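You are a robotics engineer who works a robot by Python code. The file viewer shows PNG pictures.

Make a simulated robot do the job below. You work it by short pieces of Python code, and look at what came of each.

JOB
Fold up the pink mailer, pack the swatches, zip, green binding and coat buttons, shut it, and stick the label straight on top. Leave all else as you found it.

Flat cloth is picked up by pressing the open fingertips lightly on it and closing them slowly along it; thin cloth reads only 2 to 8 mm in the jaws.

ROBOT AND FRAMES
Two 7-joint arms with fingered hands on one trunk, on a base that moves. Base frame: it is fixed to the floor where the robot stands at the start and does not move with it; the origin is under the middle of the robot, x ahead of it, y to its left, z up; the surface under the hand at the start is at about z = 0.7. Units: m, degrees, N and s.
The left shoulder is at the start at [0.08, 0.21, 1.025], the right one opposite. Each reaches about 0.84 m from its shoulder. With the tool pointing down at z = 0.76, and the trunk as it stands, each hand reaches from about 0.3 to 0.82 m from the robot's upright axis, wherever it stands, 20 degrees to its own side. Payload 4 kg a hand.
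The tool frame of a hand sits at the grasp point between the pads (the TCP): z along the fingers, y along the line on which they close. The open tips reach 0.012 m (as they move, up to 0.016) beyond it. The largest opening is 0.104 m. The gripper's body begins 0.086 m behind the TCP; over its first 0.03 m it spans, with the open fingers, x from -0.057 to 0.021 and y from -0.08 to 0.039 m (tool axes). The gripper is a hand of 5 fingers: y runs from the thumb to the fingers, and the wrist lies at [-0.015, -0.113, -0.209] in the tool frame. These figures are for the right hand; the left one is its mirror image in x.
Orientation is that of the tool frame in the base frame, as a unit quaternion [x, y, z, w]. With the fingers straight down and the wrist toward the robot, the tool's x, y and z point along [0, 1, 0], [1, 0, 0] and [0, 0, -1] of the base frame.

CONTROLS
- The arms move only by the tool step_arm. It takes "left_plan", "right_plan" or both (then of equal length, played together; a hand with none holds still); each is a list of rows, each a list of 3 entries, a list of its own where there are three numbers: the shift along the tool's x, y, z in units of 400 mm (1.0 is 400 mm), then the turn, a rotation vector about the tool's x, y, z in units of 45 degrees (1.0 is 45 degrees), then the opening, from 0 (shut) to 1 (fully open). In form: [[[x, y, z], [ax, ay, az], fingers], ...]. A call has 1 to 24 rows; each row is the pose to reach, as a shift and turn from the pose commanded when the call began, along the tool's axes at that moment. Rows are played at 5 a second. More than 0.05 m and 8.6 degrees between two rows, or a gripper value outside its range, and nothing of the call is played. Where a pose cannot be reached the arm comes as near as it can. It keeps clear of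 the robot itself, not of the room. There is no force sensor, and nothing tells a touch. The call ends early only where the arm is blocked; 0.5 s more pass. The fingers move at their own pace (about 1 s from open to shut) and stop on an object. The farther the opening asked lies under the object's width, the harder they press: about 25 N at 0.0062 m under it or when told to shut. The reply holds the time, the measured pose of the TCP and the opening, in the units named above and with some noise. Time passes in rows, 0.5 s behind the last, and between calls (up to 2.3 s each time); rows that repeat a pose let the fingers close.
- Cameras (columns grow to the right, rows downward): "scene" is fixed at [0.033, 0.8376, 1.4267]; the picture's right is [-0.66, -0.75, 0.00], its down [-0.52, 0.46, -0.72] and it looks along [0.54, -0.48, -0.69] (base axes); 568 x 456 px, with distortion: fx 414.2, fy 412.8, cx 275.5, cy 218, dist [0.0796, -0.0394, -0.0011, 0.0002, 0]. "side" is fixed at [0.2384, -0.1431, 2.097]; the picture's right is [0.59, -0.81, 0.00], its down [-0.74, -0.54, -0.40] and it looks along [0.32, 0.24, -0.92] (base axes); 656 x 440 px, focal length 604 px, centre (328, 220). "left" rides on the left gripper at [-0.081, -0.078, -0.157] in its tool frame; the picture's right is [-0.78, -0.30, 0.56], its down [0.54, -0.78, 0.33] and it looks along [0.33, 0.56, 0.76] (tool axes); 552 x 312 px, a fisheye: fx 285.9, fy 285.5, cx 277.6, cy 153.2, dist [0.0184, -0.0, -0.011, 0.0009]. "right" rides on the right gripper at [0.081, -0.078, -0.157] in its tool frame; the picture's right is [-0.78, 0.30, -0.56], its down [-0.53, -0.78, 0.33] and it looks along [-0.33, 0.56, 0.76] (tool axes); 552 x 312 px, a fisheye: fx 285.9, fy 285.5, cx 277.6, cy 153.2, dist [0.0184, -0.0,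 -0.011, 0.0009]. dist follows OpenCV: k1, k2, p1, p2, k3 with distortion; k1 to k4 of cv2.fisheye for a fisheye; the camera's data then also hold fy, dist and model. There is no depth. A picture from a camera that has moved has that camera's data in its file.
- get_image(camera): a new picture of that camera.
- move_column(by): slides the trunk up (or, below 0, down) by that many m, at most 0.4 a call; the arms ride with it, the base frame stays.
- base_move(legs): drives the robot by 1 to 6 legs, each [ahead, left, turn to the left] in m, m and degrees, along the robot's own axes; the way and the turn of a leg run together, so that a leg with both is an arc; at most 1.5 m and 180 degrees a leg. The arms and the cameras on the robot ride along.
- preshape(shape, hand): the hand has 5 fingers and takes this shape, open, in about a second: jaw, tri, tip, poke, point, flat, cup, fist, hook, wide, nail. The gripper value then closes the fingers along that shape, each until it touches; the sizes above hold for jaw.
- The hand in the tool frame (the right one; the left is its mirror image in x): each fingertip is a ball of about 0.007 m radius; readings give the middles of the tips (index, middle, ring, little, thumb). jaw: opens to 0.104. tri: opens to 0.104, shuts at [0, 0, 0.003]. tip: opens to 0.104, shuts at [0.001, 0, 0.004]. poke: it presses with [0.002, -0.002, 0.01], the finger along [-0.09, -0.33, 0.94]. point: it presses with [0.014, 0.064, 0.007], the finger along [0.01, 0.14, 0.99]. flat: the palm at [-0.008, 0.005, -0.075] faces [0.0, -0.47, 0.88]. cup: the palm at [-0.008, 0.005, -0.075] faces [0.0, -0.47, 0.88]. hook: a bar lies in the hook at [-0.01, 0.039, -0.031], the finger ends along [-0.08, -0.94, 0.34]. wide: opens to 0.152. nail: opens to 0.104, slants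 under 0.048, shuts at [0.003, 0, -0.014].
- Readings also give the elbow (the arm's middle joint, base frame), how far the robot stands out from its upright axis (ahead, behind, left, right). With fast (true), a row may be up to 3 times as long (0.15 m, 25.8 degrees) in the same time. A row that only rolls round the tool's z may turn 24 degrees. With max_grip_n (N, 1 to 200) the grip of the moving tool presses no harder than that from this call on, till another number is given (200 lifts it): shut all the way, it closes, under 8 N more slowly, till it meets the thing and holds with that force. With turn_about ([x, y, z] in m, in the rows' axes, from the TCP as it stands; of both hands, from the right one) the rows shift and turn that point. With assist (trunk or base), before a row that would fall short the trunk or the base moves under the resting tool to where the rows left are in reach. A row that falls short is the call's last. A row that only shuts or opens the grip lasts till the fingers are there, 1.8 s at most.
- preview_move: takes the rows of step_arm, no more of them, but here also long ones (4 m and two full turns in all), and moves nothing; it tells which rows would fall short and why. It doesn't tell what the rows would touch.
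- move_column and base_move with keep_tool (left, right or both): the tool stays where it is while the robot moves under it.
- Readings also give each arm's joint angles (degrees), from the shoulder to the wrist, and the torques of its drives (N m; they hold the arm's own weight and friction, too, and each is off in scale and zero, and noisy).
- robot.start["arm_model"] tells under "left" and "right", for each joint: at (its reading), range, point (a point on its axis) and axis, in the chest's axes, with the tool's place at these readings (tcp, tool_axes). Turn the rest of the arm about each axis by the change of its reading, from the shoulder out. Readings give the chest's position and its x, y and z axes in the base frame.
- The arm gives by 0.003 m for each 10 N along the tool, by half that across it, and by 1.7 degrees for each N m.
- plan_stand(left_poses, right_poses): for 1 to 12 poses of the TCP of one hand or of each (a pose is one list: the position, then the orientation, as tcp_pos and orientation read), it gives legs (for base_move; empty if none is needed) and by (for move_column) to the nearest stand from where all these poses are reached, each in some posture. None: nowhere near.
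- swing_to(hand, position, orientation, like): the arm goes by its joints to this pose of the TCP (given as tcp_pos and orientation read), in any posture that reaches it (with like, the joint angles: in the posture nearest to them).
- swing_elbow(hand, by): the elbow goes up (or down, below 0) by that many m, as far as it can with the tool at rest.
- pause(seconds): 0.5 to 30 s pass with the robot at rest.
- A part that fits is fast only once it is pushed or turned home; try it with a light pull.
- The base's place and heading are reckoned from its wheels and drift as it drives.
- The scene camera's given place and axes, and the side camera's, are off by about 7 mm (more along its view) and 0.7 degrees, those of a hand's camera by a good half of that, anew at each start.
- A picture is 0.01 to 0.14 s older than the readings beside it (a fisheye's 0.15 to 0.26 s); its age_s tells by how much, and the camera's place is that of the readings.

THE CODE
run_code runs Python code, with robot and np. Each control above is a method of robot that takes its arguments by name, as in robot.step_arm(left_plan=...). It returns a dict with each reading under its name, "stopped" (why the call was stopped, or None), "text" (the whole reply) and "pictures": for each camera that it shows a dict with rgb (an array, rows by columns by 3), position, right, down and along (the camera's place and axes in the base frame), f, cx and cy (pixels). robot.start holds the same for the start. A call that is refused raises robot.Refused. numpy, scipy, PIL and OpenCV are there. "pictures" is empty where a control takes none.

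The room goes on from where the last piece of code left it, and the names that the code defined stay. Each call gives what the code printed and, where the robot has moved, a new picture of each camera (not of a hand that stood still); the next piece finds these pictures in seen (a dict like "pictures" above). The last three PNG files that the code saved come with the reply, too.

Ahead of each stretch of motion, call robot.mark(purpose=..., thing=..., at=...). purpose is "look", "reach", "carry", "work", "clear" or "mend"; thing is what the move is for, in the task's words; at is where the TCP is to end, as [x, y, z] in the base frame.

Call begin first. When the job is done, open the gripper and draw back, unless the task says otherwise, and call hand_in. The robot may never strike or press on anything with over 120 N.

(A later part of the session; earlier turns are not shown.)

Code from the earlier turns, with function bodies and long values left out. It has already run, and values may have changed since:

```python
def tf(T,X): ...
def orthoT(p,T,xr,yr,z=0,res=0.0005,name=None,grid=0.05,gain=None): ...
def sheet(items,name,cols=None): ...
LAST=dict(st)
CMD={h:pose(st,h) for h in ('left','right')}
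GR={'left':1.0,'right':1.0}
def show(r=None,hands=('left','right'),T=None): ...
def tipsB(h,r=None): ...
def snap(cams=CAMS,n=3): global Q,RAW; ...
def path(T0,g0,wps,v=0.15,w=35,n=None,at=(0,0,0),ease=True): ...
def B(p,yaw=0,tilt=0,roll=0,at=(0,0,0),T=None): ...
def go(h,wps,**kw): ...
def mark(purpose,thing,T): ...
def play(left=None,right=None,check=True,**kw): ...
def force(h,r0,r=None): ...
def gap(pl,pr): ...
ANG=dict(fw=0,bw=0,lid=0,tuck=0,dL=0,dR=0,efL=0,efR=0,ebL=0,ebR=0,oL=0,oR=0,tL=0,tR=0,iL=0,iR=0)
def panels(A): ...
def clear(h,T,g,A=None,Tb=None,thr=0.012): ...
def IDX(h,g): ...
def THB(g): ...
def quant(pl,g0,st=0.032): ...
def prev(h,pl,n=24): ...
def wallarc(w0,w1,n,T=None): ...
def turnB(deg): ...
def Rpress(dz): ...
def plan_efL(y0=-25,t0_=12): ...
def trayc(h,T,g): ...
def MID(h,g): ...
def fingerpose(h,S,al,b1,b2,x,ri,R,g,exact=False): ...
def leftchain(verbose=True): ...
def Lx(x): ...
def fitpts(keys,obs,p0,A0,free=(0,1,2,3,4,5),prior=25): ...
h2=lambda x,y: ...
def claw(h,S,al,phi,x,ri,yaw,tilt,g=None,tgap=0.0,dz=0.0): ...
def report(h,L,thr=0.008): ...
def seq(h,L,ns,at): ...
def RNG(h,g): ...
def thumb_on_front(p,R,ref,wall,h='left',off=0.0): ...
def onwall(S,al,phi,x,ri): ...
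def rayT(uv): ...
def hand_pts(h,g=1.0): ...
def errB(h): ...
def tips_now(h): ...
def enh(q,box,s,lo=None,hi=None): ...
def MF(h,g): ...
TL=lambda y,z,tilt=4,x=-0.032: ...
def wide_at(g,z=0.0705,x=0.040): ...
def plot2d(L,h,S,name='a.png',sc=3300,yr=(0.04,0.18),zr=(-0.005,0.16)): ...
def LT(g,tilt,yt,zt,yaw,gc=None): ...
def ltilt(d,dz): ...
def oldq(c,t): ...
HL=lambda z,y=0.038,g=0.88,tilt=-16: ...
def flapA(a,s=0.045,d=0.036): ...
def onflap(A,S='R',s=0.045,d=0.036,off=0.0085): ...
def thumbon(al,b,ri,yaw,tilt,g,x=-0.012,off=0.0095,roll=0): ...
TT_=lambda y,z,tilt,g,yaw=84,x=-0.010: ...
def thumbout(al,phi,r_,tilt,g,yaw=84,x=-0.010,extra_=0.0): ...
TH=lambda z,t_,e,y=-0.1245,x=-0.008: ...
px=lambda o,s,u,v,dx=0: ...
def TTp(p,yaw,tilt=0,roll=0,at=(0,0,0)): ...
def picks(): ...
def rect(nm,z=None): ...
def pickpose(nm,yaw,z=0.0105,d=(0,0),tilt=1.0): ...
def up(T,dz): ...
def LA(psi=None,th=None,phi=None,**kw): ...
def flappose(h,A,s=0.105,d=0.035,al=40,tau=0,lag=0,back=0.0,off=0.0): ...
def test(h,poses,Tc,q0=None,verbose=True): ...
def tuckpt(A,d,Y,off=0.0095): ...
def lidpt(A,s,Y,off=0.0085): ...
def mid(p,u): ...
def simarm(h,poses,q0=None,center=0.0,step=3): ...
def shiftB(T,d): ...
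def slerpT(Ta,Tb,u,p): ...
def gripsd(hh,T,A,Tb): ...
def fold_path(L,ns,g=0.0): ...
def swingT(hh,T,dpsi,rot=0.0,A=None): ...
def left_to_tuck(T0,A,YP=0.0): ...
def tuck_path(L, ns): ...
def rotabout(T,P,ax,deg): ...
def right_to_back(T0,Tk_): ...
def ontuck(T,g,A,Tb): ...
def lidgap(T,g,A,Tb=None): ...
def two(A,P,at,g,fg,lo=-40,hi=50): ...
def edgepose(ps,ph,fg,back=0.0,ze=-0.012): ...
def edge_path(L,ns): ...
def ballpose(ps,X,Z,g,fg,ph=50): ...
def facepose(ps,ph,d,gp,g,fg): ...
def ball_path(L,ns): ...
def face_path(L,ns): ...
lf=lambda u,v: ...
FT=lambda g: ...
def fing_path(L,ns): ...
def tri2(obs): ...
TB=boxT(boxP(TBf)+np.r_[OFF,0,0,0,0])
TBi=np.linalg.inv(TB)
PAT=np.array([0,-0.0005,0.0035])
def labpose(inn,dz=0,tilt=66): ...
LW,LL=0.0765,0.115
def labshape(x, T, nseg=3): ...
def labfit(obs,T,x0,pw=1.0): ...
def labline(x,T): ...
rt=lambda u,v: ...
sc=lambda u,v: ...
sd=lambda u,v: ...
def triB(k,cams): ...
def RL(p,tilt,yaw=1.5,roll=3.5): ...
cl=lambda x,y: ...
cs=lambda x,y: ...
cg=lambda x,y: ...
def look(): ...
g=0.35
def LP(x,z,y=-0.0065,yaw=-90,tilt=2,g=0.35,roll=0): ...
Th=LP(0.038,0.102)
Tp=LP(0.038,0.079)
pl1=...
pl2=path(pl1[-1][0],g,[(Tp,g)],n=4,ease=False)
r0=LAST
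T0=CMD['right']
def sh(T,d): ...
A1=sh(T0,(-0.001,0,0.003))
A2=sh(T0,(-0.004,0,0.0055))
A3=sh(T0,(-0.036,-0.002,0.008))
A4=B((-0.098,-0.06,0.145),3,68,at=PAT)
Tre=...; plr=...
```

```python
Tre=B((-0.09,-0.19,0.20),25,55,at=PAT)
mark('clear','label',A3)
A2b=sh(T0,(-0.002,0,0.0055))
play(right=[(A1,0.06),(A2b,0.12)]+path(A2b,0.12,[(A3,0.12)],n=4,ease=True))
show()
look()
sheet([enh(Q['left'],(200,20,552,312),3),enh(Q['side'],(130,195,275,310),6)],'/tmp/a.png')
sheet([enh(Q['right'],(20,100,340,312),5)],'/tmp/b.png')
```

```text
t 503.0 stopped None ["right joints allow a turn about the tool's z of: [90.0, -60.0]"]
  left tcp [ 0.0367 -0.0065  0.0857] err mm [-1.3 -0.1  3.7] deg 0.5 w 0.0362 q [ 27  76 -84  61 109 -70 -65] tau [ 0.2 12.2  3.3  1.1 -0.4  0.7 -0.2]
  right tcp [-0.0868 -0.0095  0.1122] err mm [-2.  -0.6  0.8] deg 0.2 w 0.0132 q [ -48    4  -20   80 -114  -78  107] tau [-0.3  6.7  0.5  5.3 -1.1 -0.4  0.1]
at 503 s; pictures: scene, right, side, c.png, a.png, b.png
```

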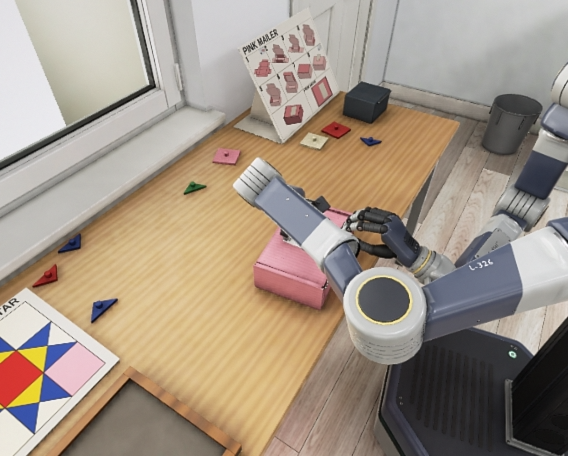

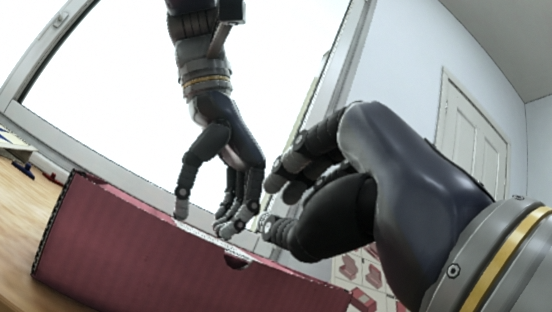

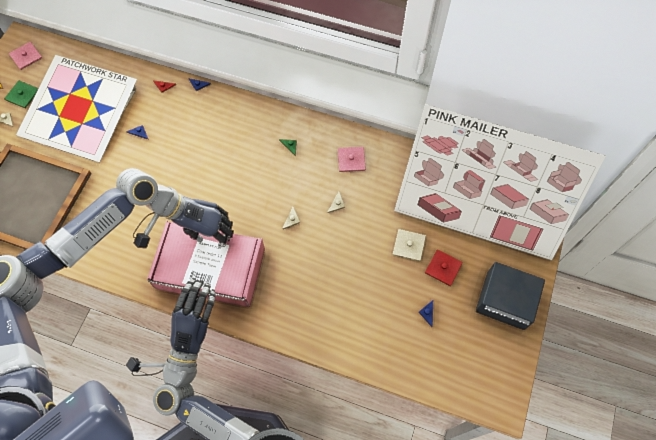

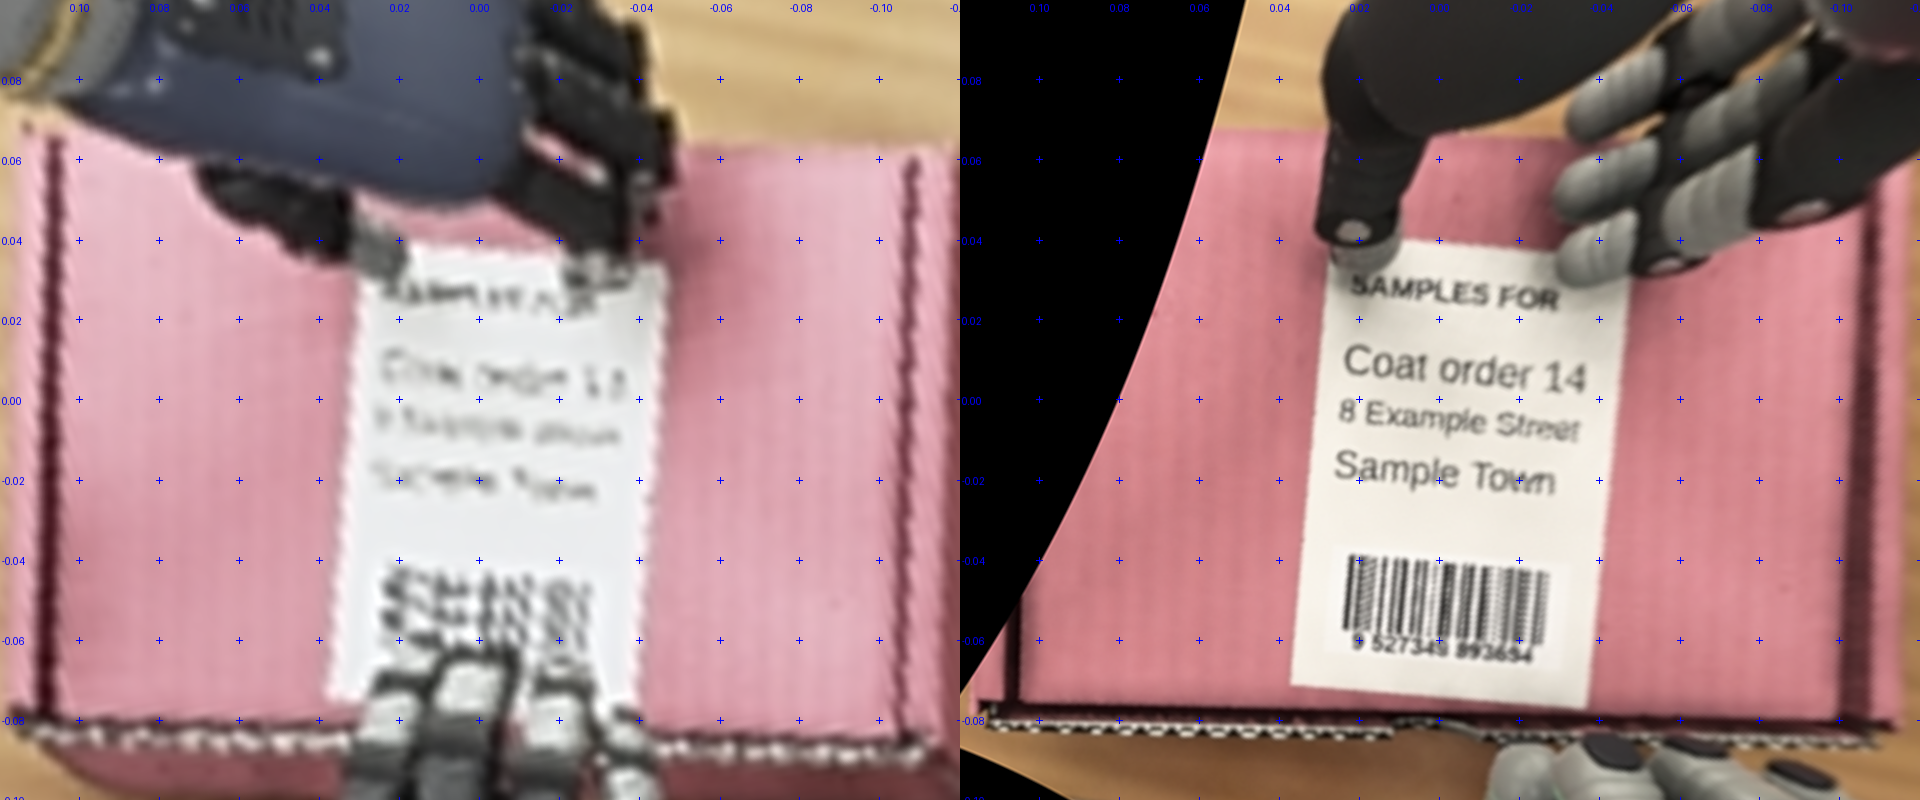

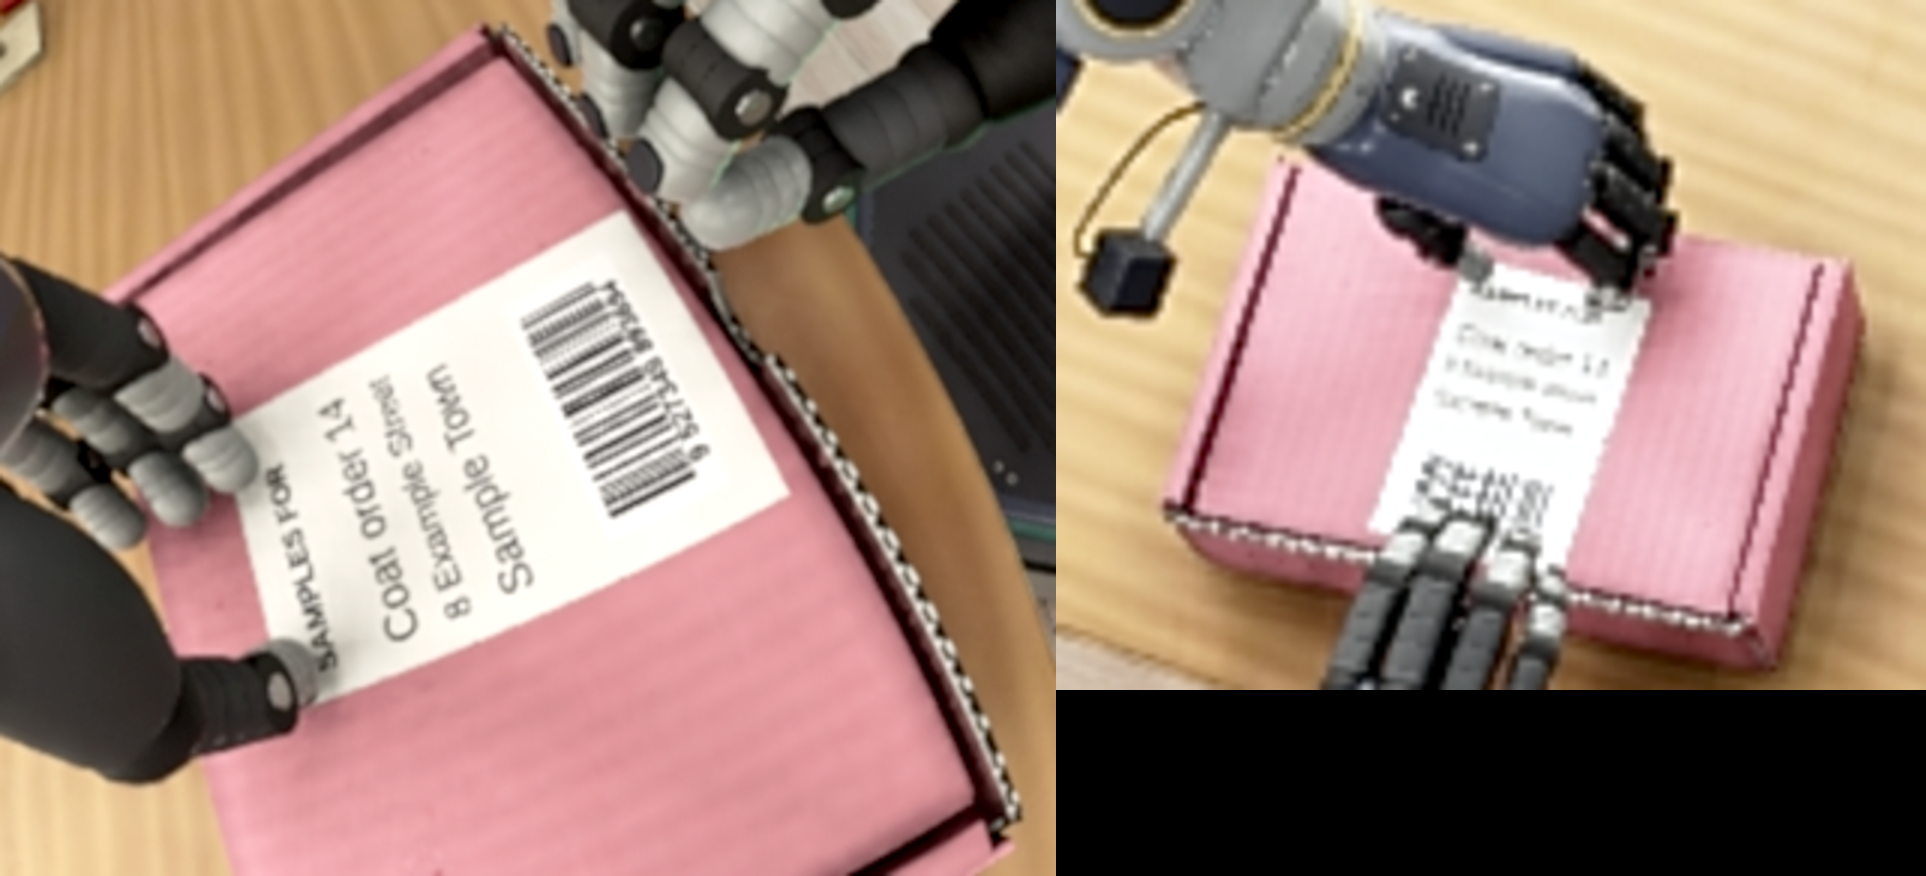

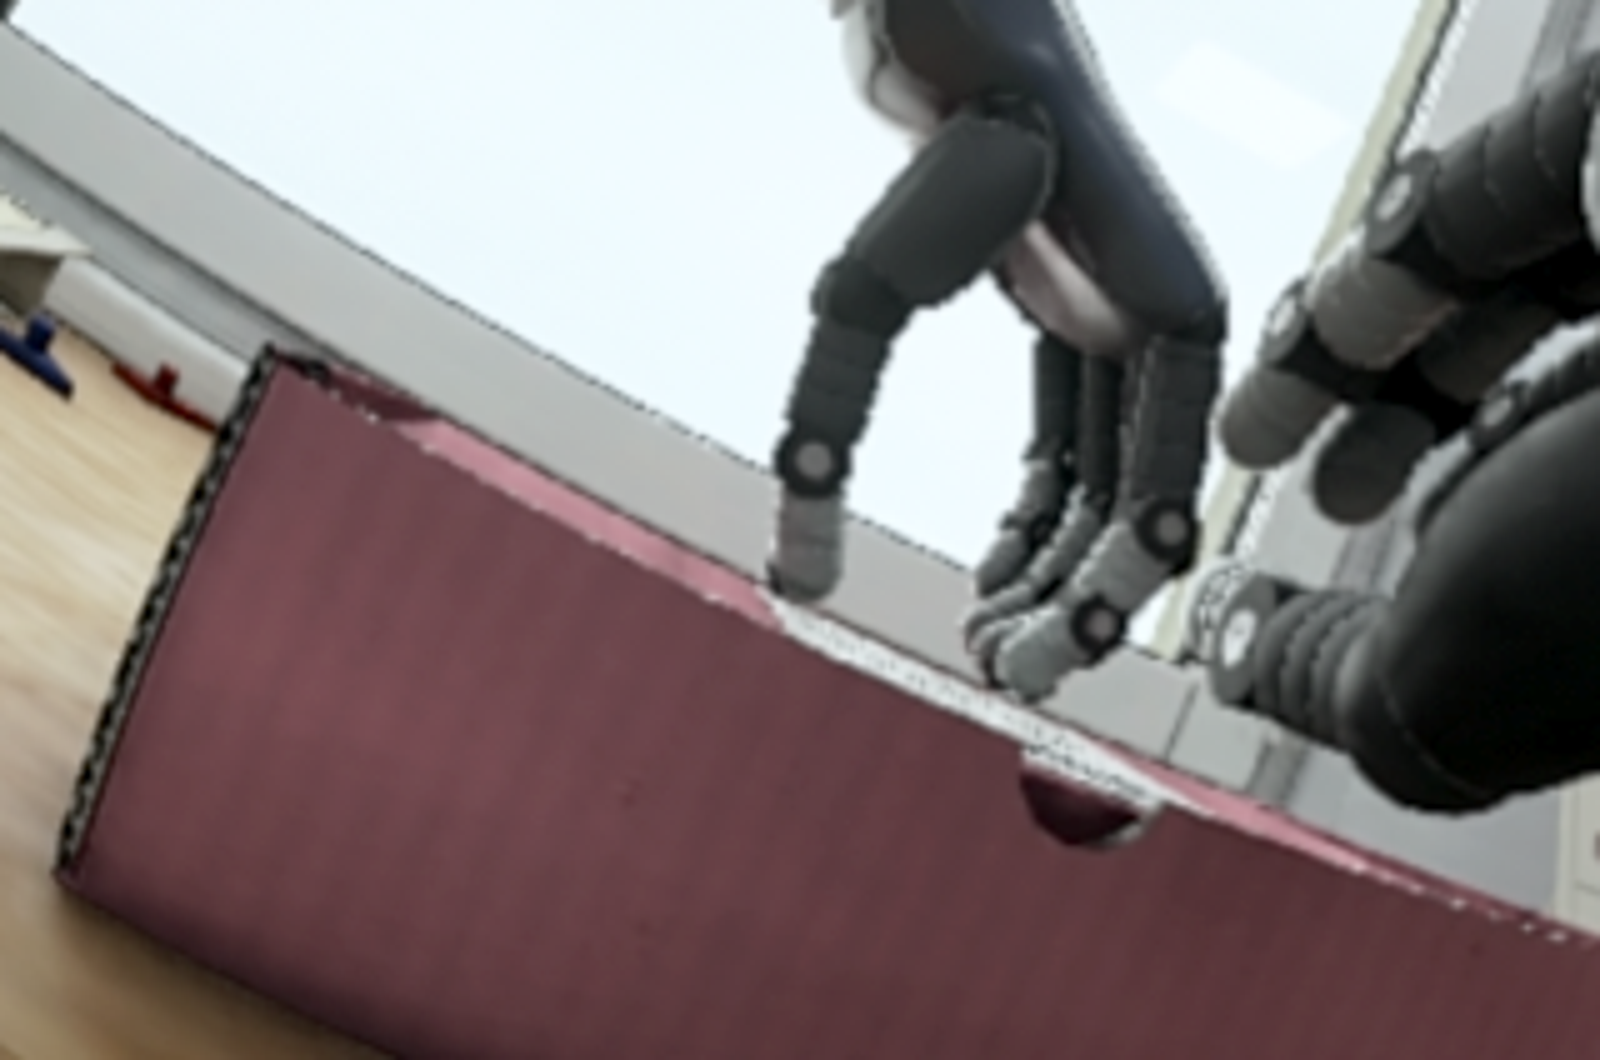

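```python
snap(('scene','side','left','right'),10)
a=orthoT(Q['left'],TB,(-0.095,-0.045),(-0.125,0.125),z=0.0745,res=0.000135,grid=0.01,name='/tmp/a.png')
b=orthoT(Q['left'],TB,(0.015,0.08),(-0.075,0.065),z=0.0745,res=0.0001,grid=0.01,name='/tmp/b.png')
print(tipsB('left').round(4),force('left',r0))
print(np.round(panels(ANG)['lid'][1],4)); print(np.round(panels(ANG)['tuck'][1],4)[:4]); print(LL,LW)
```

```text
[[ 0.0298 -0.0309  0.0819]
 [ 0.0478 -0.0315  0.0818]
 [ 0.0638 -0.0325  0.0862]
 [ 0.0789 -0.0335  0.0979]
 [ 0.0369  0.0195  0.0818]] [ 2.5  0.4 -7.9]
[[ 0.0748 -0.1044  0.072 ]
 [-0.0697 -0.1044  0.072 ]
 [-0.0697  0.1044  0.072 ]
 [ 0.0748  0.1044  0.072 ]]
[[-0.0697 -0.1006  0.072 ]
 [-0.0697 -0.1006  0.0226]
 [-0.0697 -0.096   0.0116]
 [-0.0697 -0.085   0.0066]]
0.115 0.0765
at 503 s; pictures: a.png, b.png
```

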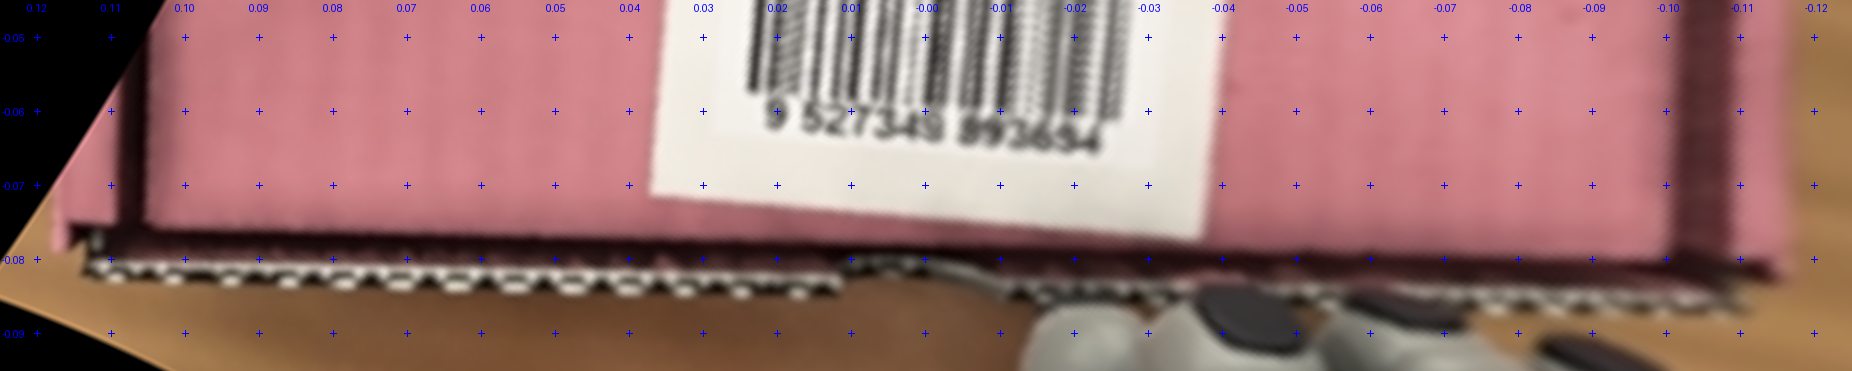

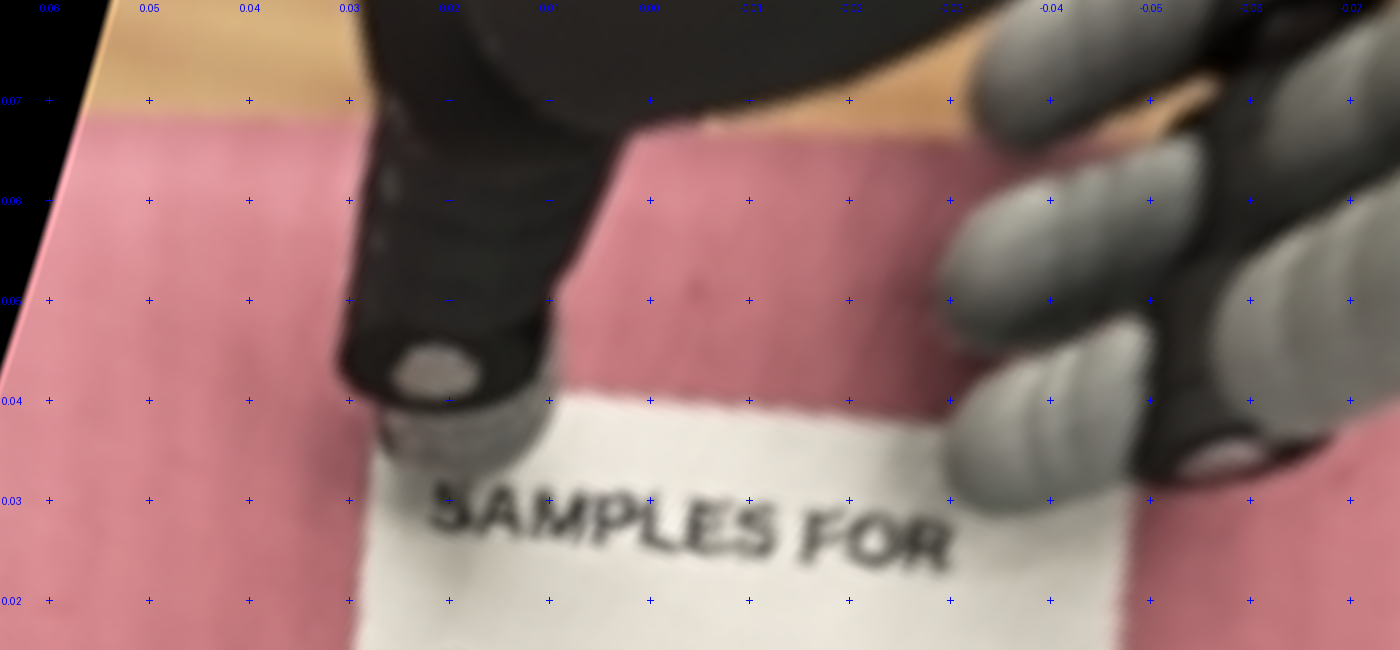

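```python
gr=0.12
def RH(z,x=0.01,y=-0.088,yaw=25,tilt=35): return B((x,y,z),yaw,tilt,at=THB(gr))
for x,yaw,tilt in [(0.01,25,35),(0.0,30,40),(-0.01,20,45),(0.02,35,35)]:
    Tq=RH(0.0775,x,yaw=yaw,tilt=tilt)
    plr=go('right',[(B((-0.06,-0.055,0.112),yaw*0.4,62,at=THB(gr)),gr),(RH(0.097,x,yaw=yaw,tilt=tilt),gr)],v=0.12,w=35,at=THB(gr))
    plr+=path(plr[-1][0],gr,[(Tq,gr)],n=3,ease=False)
    TL=LP(0.038,0.079,roll=7)
    print(x,yaw,tilt,len(plr),prev('right',plr),gap([(TL,g)],plr),clear('right',Tq,gr))
print(tf(TBi@TL,np.array([THB(g),IDX('left',g),FT(g)])).round(4))
print(prev('left',[(TL,g)]))
```

```text
0.01 25 35 12 every row is in reach (np.float64(0.013), 8, 8, 0) {'lid': (-4, '4'), 'dR': (7, '4-5'), 'tR': (10, '4-5'), 'iR': (10, '4-5')}
0.0 30 40 12 every row is in reach (np.float64(0.02), 8, 7, 0) {'lid': (-4, '4'), 'dR': (6, '4-5'), 'tR': (7, '4-5'), 'iR': (7, '4-5')}
-0.01 20 45 10 every row is in reach (np.float64(0.026), 6, 7, 0) {'lid': (-4, '4'), 'dR': (6, '4-5'), 'tR': (8, '4-5'), 'iR': (8, '4-5')}
0.02 35 35 13 every row is in reach (np.float64(0.008), 9, 8, 0) {'lid': (-4, '4'), 'dR': (6, '4-5'), 'tR': (8, '4-5'), 'iR': (8, '4-5')}
[[ 0.038   0.0197  0.0791]
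 [ 0.0319 -0.0317  0.0791]
 [ 0.0489 -0.0317  0.0802]]
every row is in reach
at 503 s; pictures: scene, side
```

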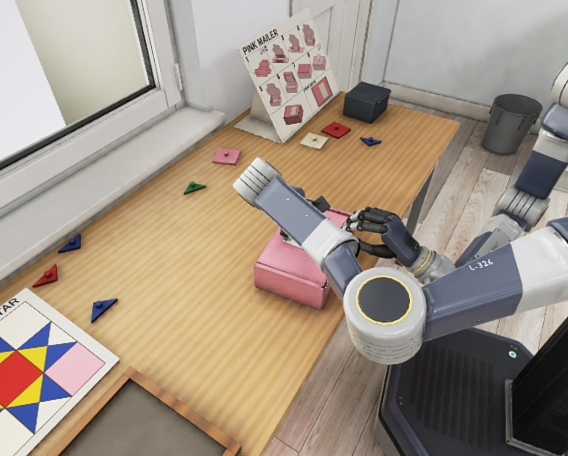

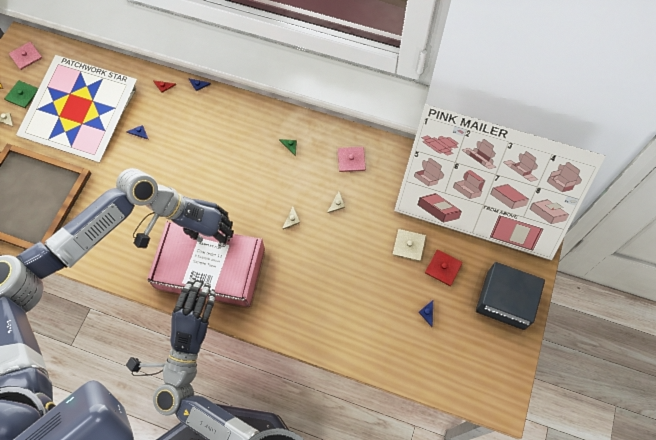

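```python
x,yaw,tilt=-0.025,20,45
Tq=RH(0.0765,x,yaw=yaw,tilt=tilt)
plr=go('right',[(B((-0.065,-0.055,0.108),yaw*0.5,60,at=THB(gr)),gr),(RH(0.093,x,yaw=yaw,tilt=tilt),gr)],v=0.12,w=35,at=THB(gr))
plr+=path(plr[-1][0],gr,[(Tq,gr)],n=3,ease=False)
TL=LP(0.0372,0.0793,roll=12,tilt=3)
print(tf(TBi@TL,np.array([THB(g),IDX('left',g),FT(g)])).round(4))
pll=go('left',[(TL,g)],n=len(plr),at=(0,0,0.003))
print(gap(pll,plr),prev('right',plr),prev('left',pll),[clear('right',T,gr) for T,_ in plr])
```

```text
[[ 0.0373  0.0197  0.0789]
 [ 0.0311 -0.0317  0.0793]
 [ 0.0479 -0.0317  0.0819]]
(np.float64(0.034), 6, 7, 0) every row is in reach every row is in reach [{}, {}, {}, {}, {}, {}, {'lid': (12, '4')}, {'lid': (6, '4')}, {'lid': (1, '4'), 'dR': (9, '4-5'), 'tR': (11, '4-5'), 'iR': (11, '4-5')}, {'lid': (-5, '4'), 'dR': (6, '4-5'), 'tR': (8, '5'), 'iR': (8, '5')}]
at 503 s; pictures: scene, side
```

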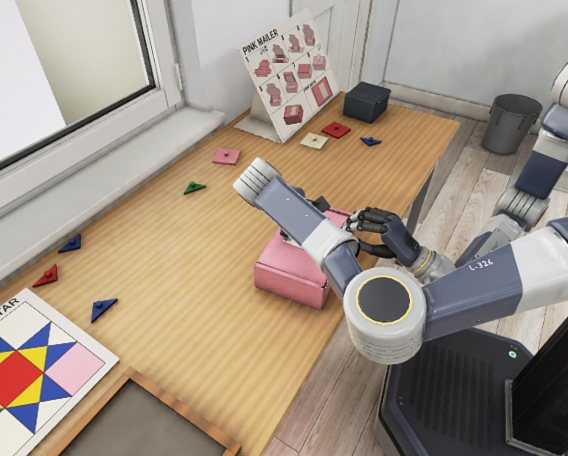

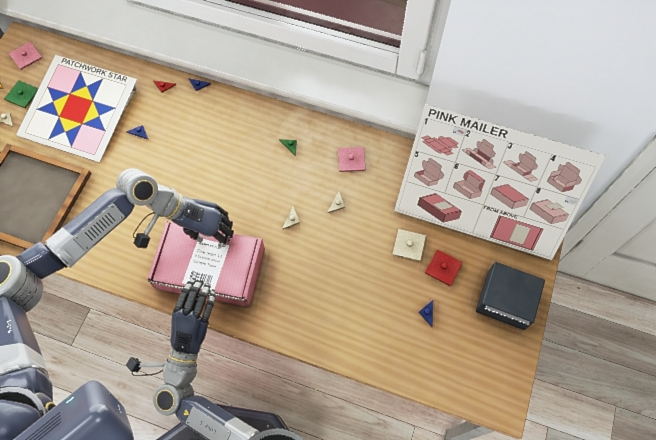

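```python
rR0=LAST
mark('mend','label',Tq)
play(left=pll,right=plr,max_grip_n=40)
show(); print(tipsB('left').round(4),force('left',r0)); print(tipsB('right').round(4))
look()
sheet([enh(Q['left'],(200,20,552,312),3),enh(Q['side'],(130,195,275,320),6)],'/tmp/a.png')
```

```text
t 505.3 stopped None ["left joints allow a turn about the tool's z of: [120.0, -210.0]", "right joints allow a turn about the tool's z of: [0.0, 0.0]"]
  left tcp [ 0.0365 -0.0062  0.0869] err mm [-0.1  0.2  4.6] deg 0.5 w 0.038 q [ 35  74 -86  74 102 -58 -65] tau [ 0.1 11.   3.7  1.6 -0.2  0.7 -0. ]
  right tcp [-0.0189 -0.0866  0.0911] err mm [-2.  -1.6  3.1] deg 0.4 w 0.0132 q [-36  -8   7 110 -26 -22  26] tau [-0.3  3.5  0.5  6.  -0.2  0.8  0. ]
[[ 0.0304 -0.0306  0.0822]
 [ 0.048  -0.0313  0.0859]
 [ 0.0627 -0.0322  0.0934]
 [ 0.075  -0.0331  0.1081]
 [ 0.0378  0.0208  0.0825]] [ 3.8 -1.7 -9.4]
[[-0.0102 -0.0778  0.0968]
 [-0.0036 -0.0928  0.0978]
 [-0.0001 -0.1098  0.1001]
 [-0.0025 -0.1252  0.1104]
 [-0.0266 -0.0892  0.0804]]
at 505 s; pictures: scene, right, left, side, c.png, a.png
```

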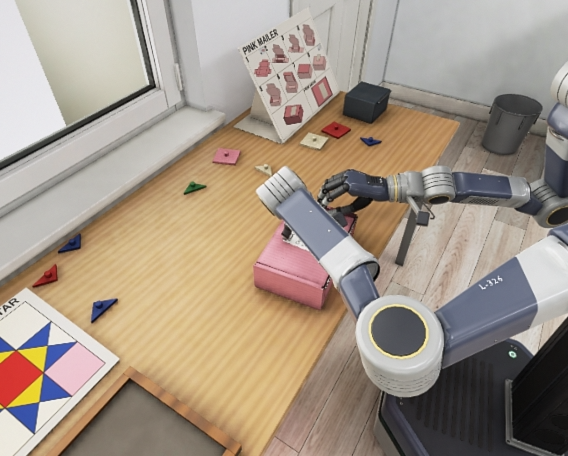

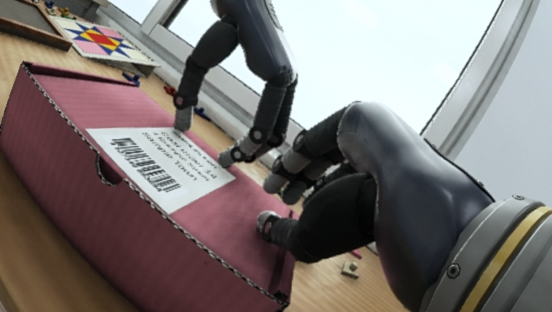

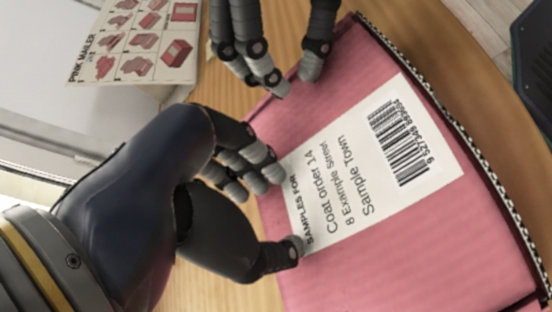

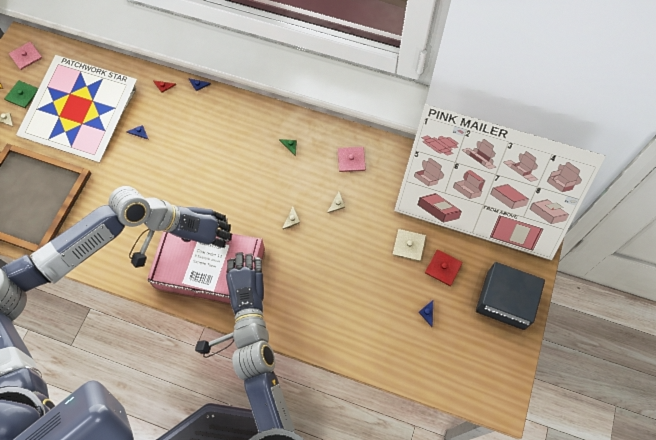

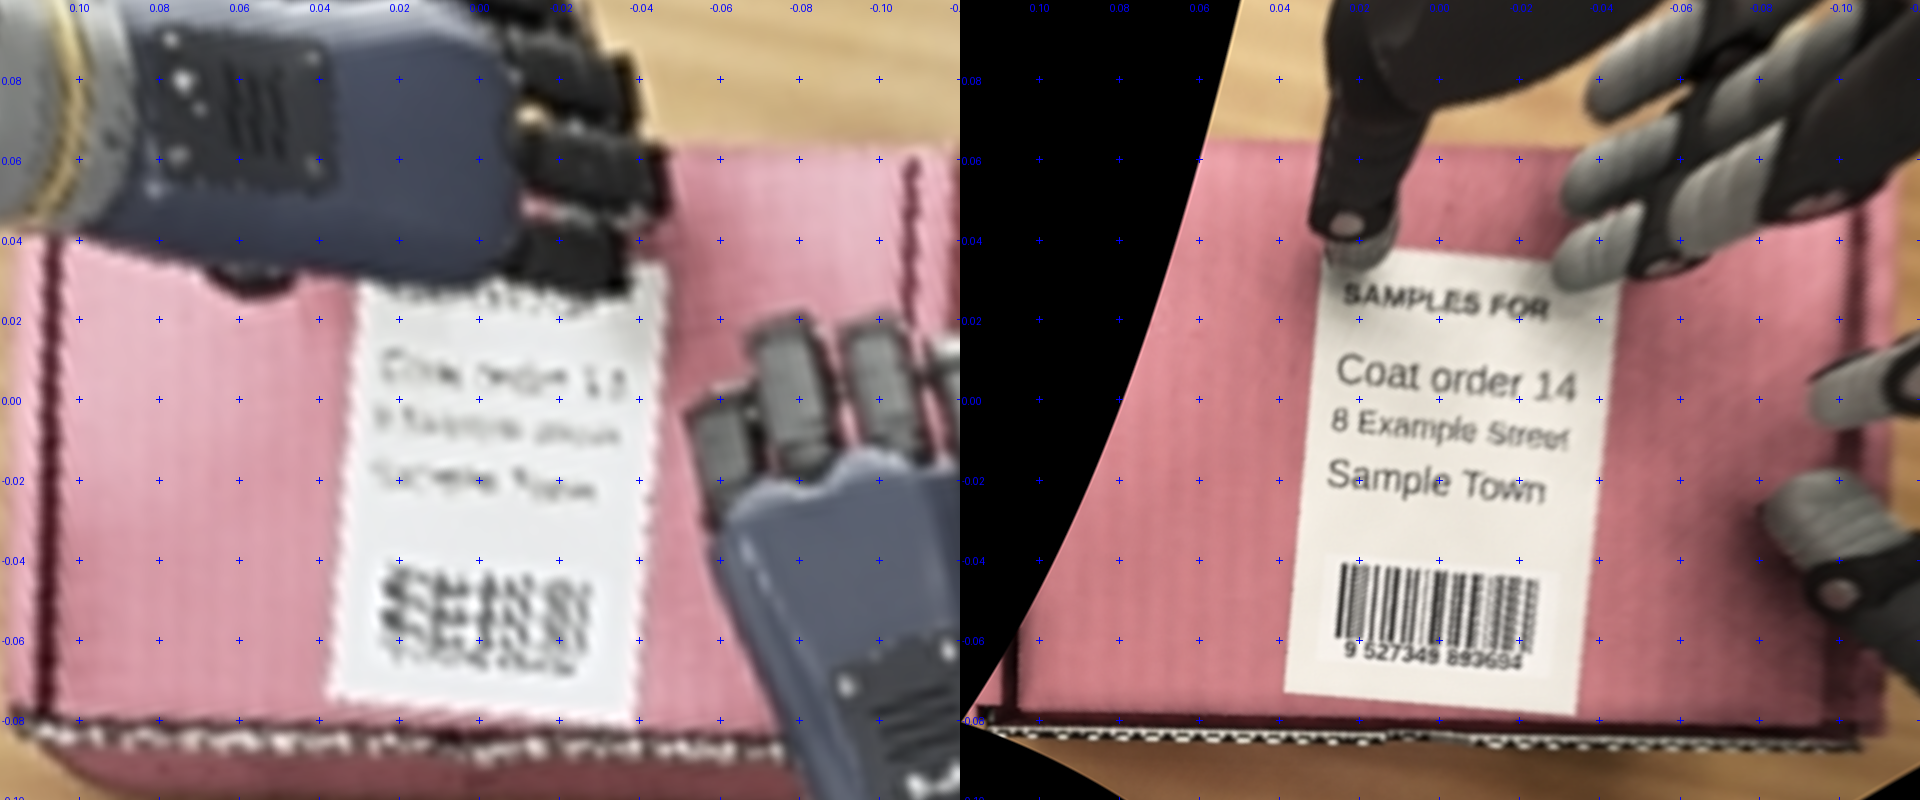

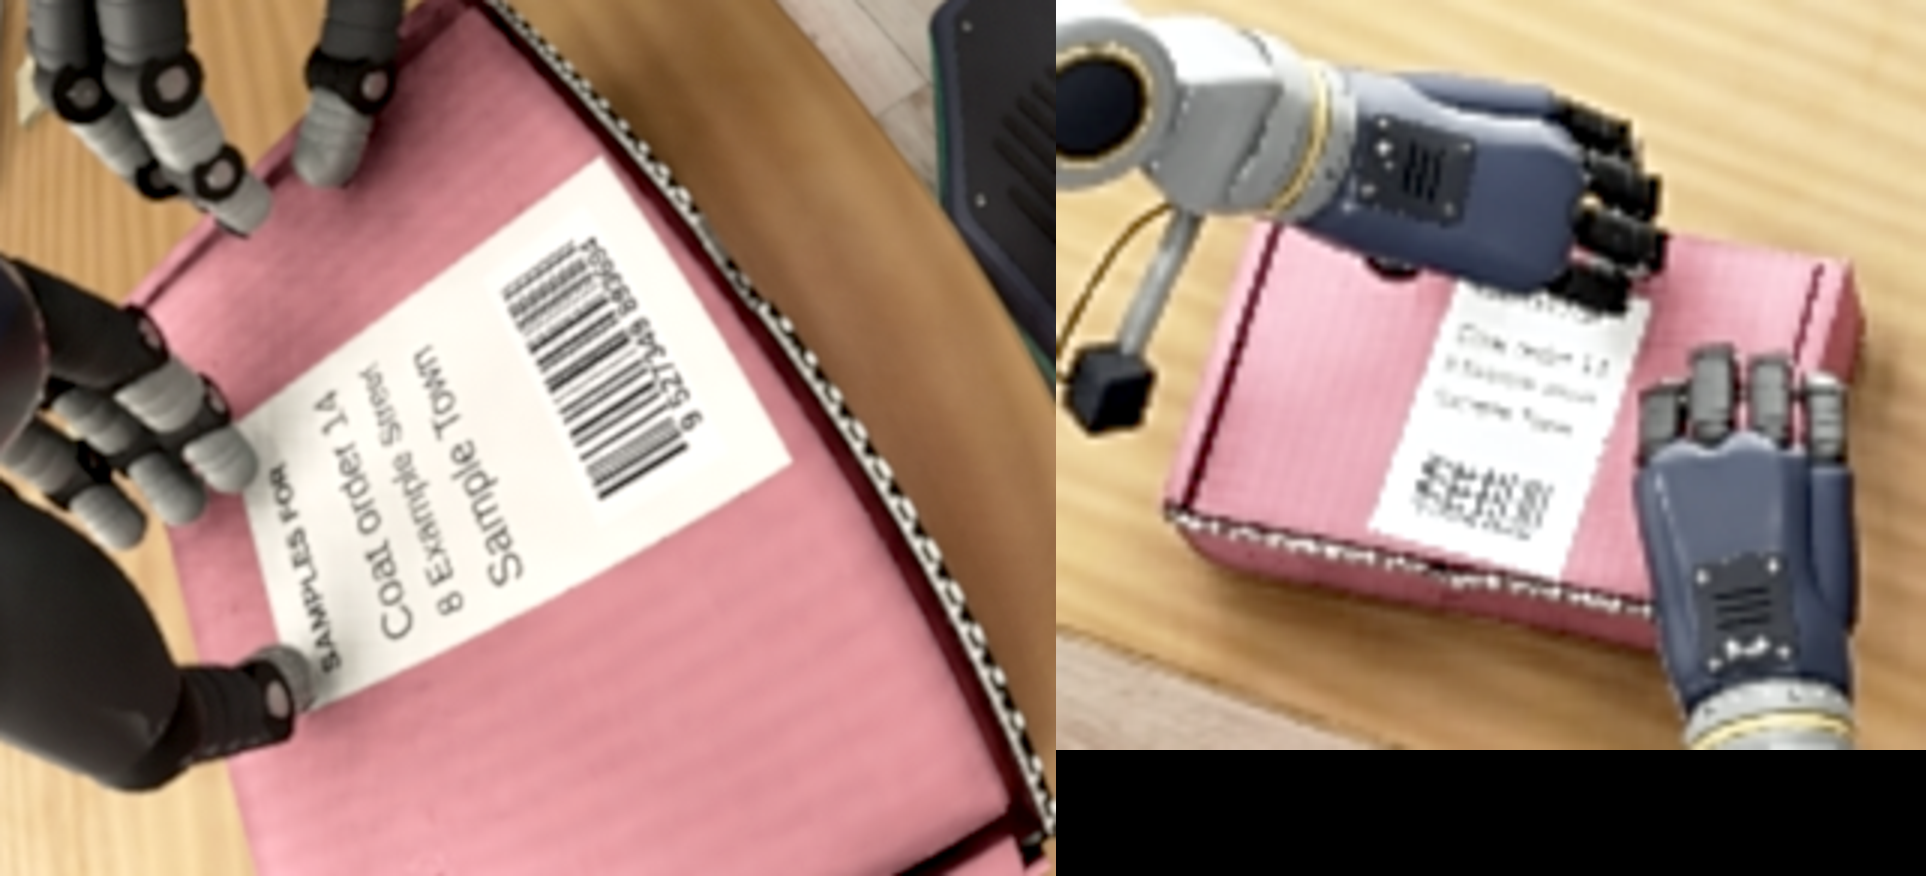

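```python
Cl=tf(TB,np.array([-0.0175,-0.005,0.075]))
TL2=sh(rotabout(CMD['left'],Cl,TB[:3,2],3.3),(0.0075,0,0))
Tq2=sh(CMD['right'],(0,0,-0.002))
pll=[(CMD['left'],g)]+go('left',[(TL2,g)],n=6,at=(0,0,0.003))
mark('mend','label',TL2)
play(left=pll,right=[(Tq2,gr)])
show(); print(tipsB('left').round(4),force('left',r0)); print(tipsB('right')[4].round(4))
look()
sheet([enh(Q['left'],(200,20,552,312),3),enh(Q['right'],(0,40,320,312),3)],'/tmp/a.png')
```

```text
t 507.1 stopped None ["left joints allow a turn about the tool's z of: [120.0, -210.0]", "right joints allow a turn about the tool's z of: [0.0, 0.0]"]
  left tcp [ 0.0417 -0.0033  0.087 ] err mm [-2.4 -0.   4.7] deg 0.3 w 0.038 q [ 35  75 -86  74 101 -57 -61] tau [ 0.6 11.4  4.   0.6 -0.4  0.6 -0.2]
  right tcp [-0.0188 -0.0865  0.0908] err mm [-2.  -1.5  4.8] deg 0.7 w 0.0117 q [-36  -8   7 110 -26 -22  27] tau [-0.2  1.7  0.8  3.9 -0.1 -0.  -0.2]
[[ 0.037  -0.0281  0.0823]
 [ 0.0546 -0.0277  0.086 ]
 [ 0.0694 -0.0277  0.0936]
 [ 0.0817 -0.0278  0.1082]
 [ 0.0409  0.0225  0.0834]] [ 4.3 -0.4 -9. ]
[-0.0253 -0.0889  0.0797]
at 507 s; pictures: scene, left, side, c.png
```

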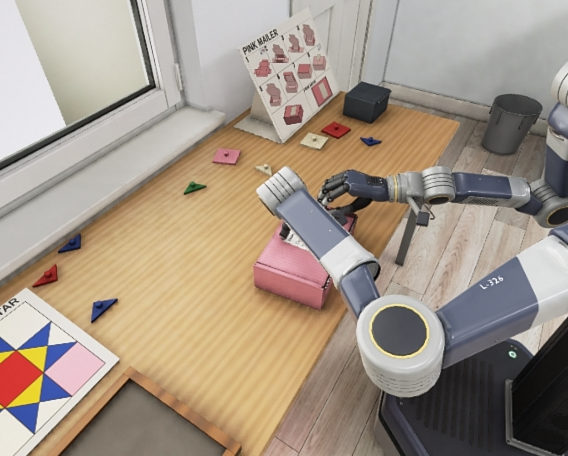

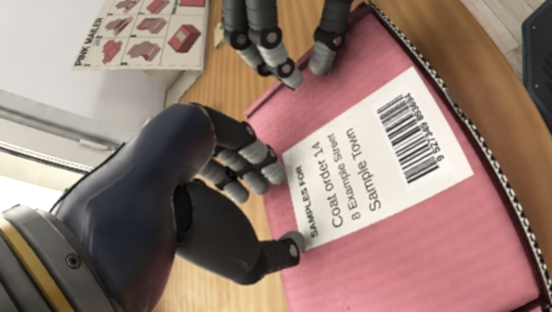

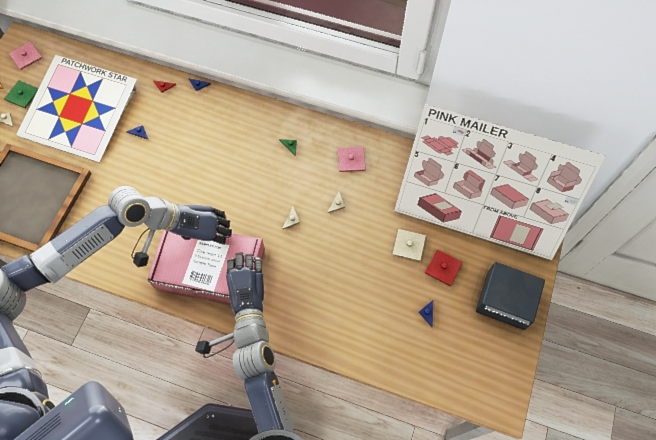

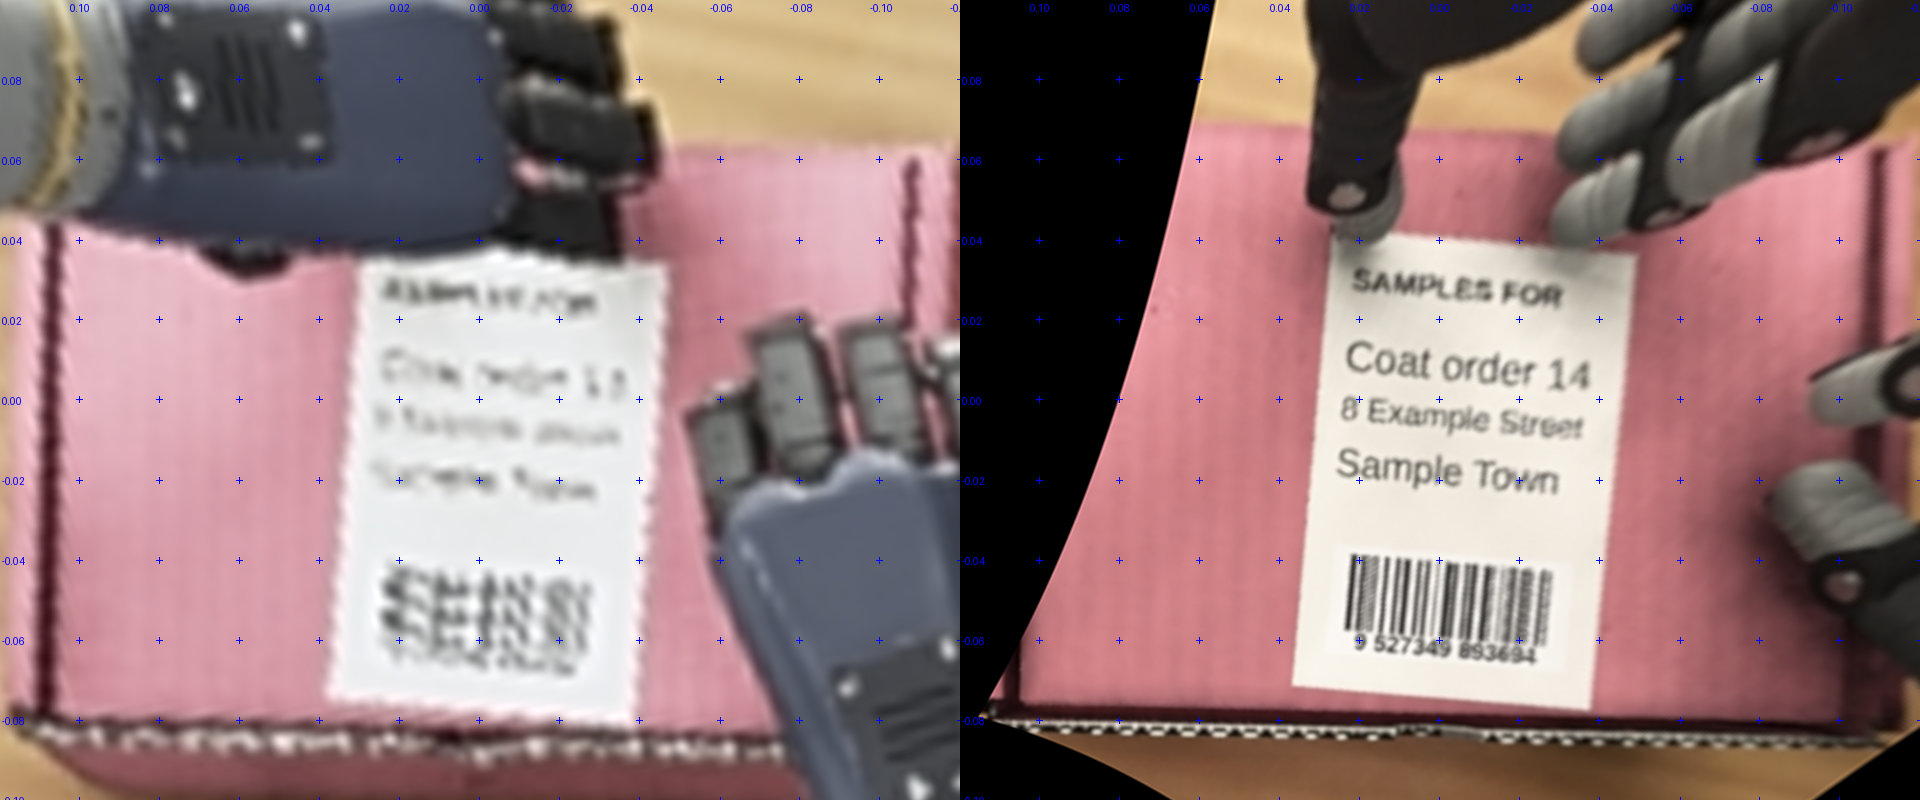

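```python
def lab_y(x): return -0.0050-(x+0.0175)*np.tan(np.radians(4.6))   # the label's centre line
def zl(x): return 0.0792+(x-0.04)*0.022
def LS(x,gg,roll,yaw=-90,dy=0,tilt=3,dz=0): return LP(x,zl(x)+dz,y=lab_y(x)+dy,yaw=yaw,tilt=tilt,roll=roll)
AT=(0,0,0.003)
s1=go('left',[(LS(0.030,g,10,yaw=-88),g),(LS(-0.064,g,6),g)],v=0.042,at=AT)
g2=0.06
s2=quant(path(s1[-1][0],g,[(LS(-0.064,g2,4,tilt=4),g2)],n=3,at=AT),g)
s3=path(s2[-1][0],g2,[(LS(0.031,g2,3,tilt=4),g2)],v=0.05,at=AT)
print(len(s1),len(s2),len(s3),prev('left',s1+s2+s3))
print(gap(s1,[(CMD['right'],gr)]),gap(s2+s3,[(CMD['right'],gr)]))
for T,gg in (s1[0],s1[len(s1)//2],s1[-1],s2[-1],s3[-1]): print(tf(TBi@T,np.array([THB(gg),IDX('left',gg),FT(gg)])).round(4).tolist())
print(hand_pts('left',g).round(3))
```

```text
16 3 12 every row is in reach
(np.float64(0.008), 9, 8, 7) (np.float64(0.022), 6, 8, 7)
[[0.0382, 0.0205, 0.0788], [0.0346, -0.0311, 0.0793], [0.0514, -0.0304, 0.0817]]
[[-0.0162, 0.0143, 0.0776], [-0.0215, -0.0372, 0.0784], [-0.0045, -0.037, 0.0798]]
[[-0.064, 0.025, 0.0765], [-0.0701, -0.0264, 0.0776], [-0.0531, -0.0265, 0.0784]]
[[-0.064, 0.0099, 0.0771], [-0.07, -0.0114, 0.0772], [-0.053, -0.0114, 0.0774]]
[[0.031, 0.0023, 0.0792], [0.025, -0.019, 0.0794], [0.042, -0.0191, 0.0793]]
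[[-0.006  0.025  0.003  0.007]
 [ 0.011  0.025  0.004  0.007]
 [ 0.028  0.025  0.     0.007]
 [ 0.043  0.025 -0.015  0.007]
 [-0.    -0.026  0.002  0.008]
 [ 0.    -0.034 -0.029  0.01 ]
 [ 0.    -0.027 -0.056  0.018]
 [-0.007  0.032 -0.036  0.01 ]
 [ 0.013  0.046 -0.04   0.01 ]
 [ 0.045  0.04  -0.045  0.01 ]
 [-0.007  0.02  -0.075  0.014]
 [ 0.042  0.02  -0.08   0.015]
 [ 0.015 -0.02  -0.11   0.03 ]
 [ 0.015 -0.065 -0.15   0.035]
 [ 0.015 -0.113 -0.209  0.052]
 [-0.087 -0.087 -0.17   0.028]]
at 507 s; pictures: scene, side
```

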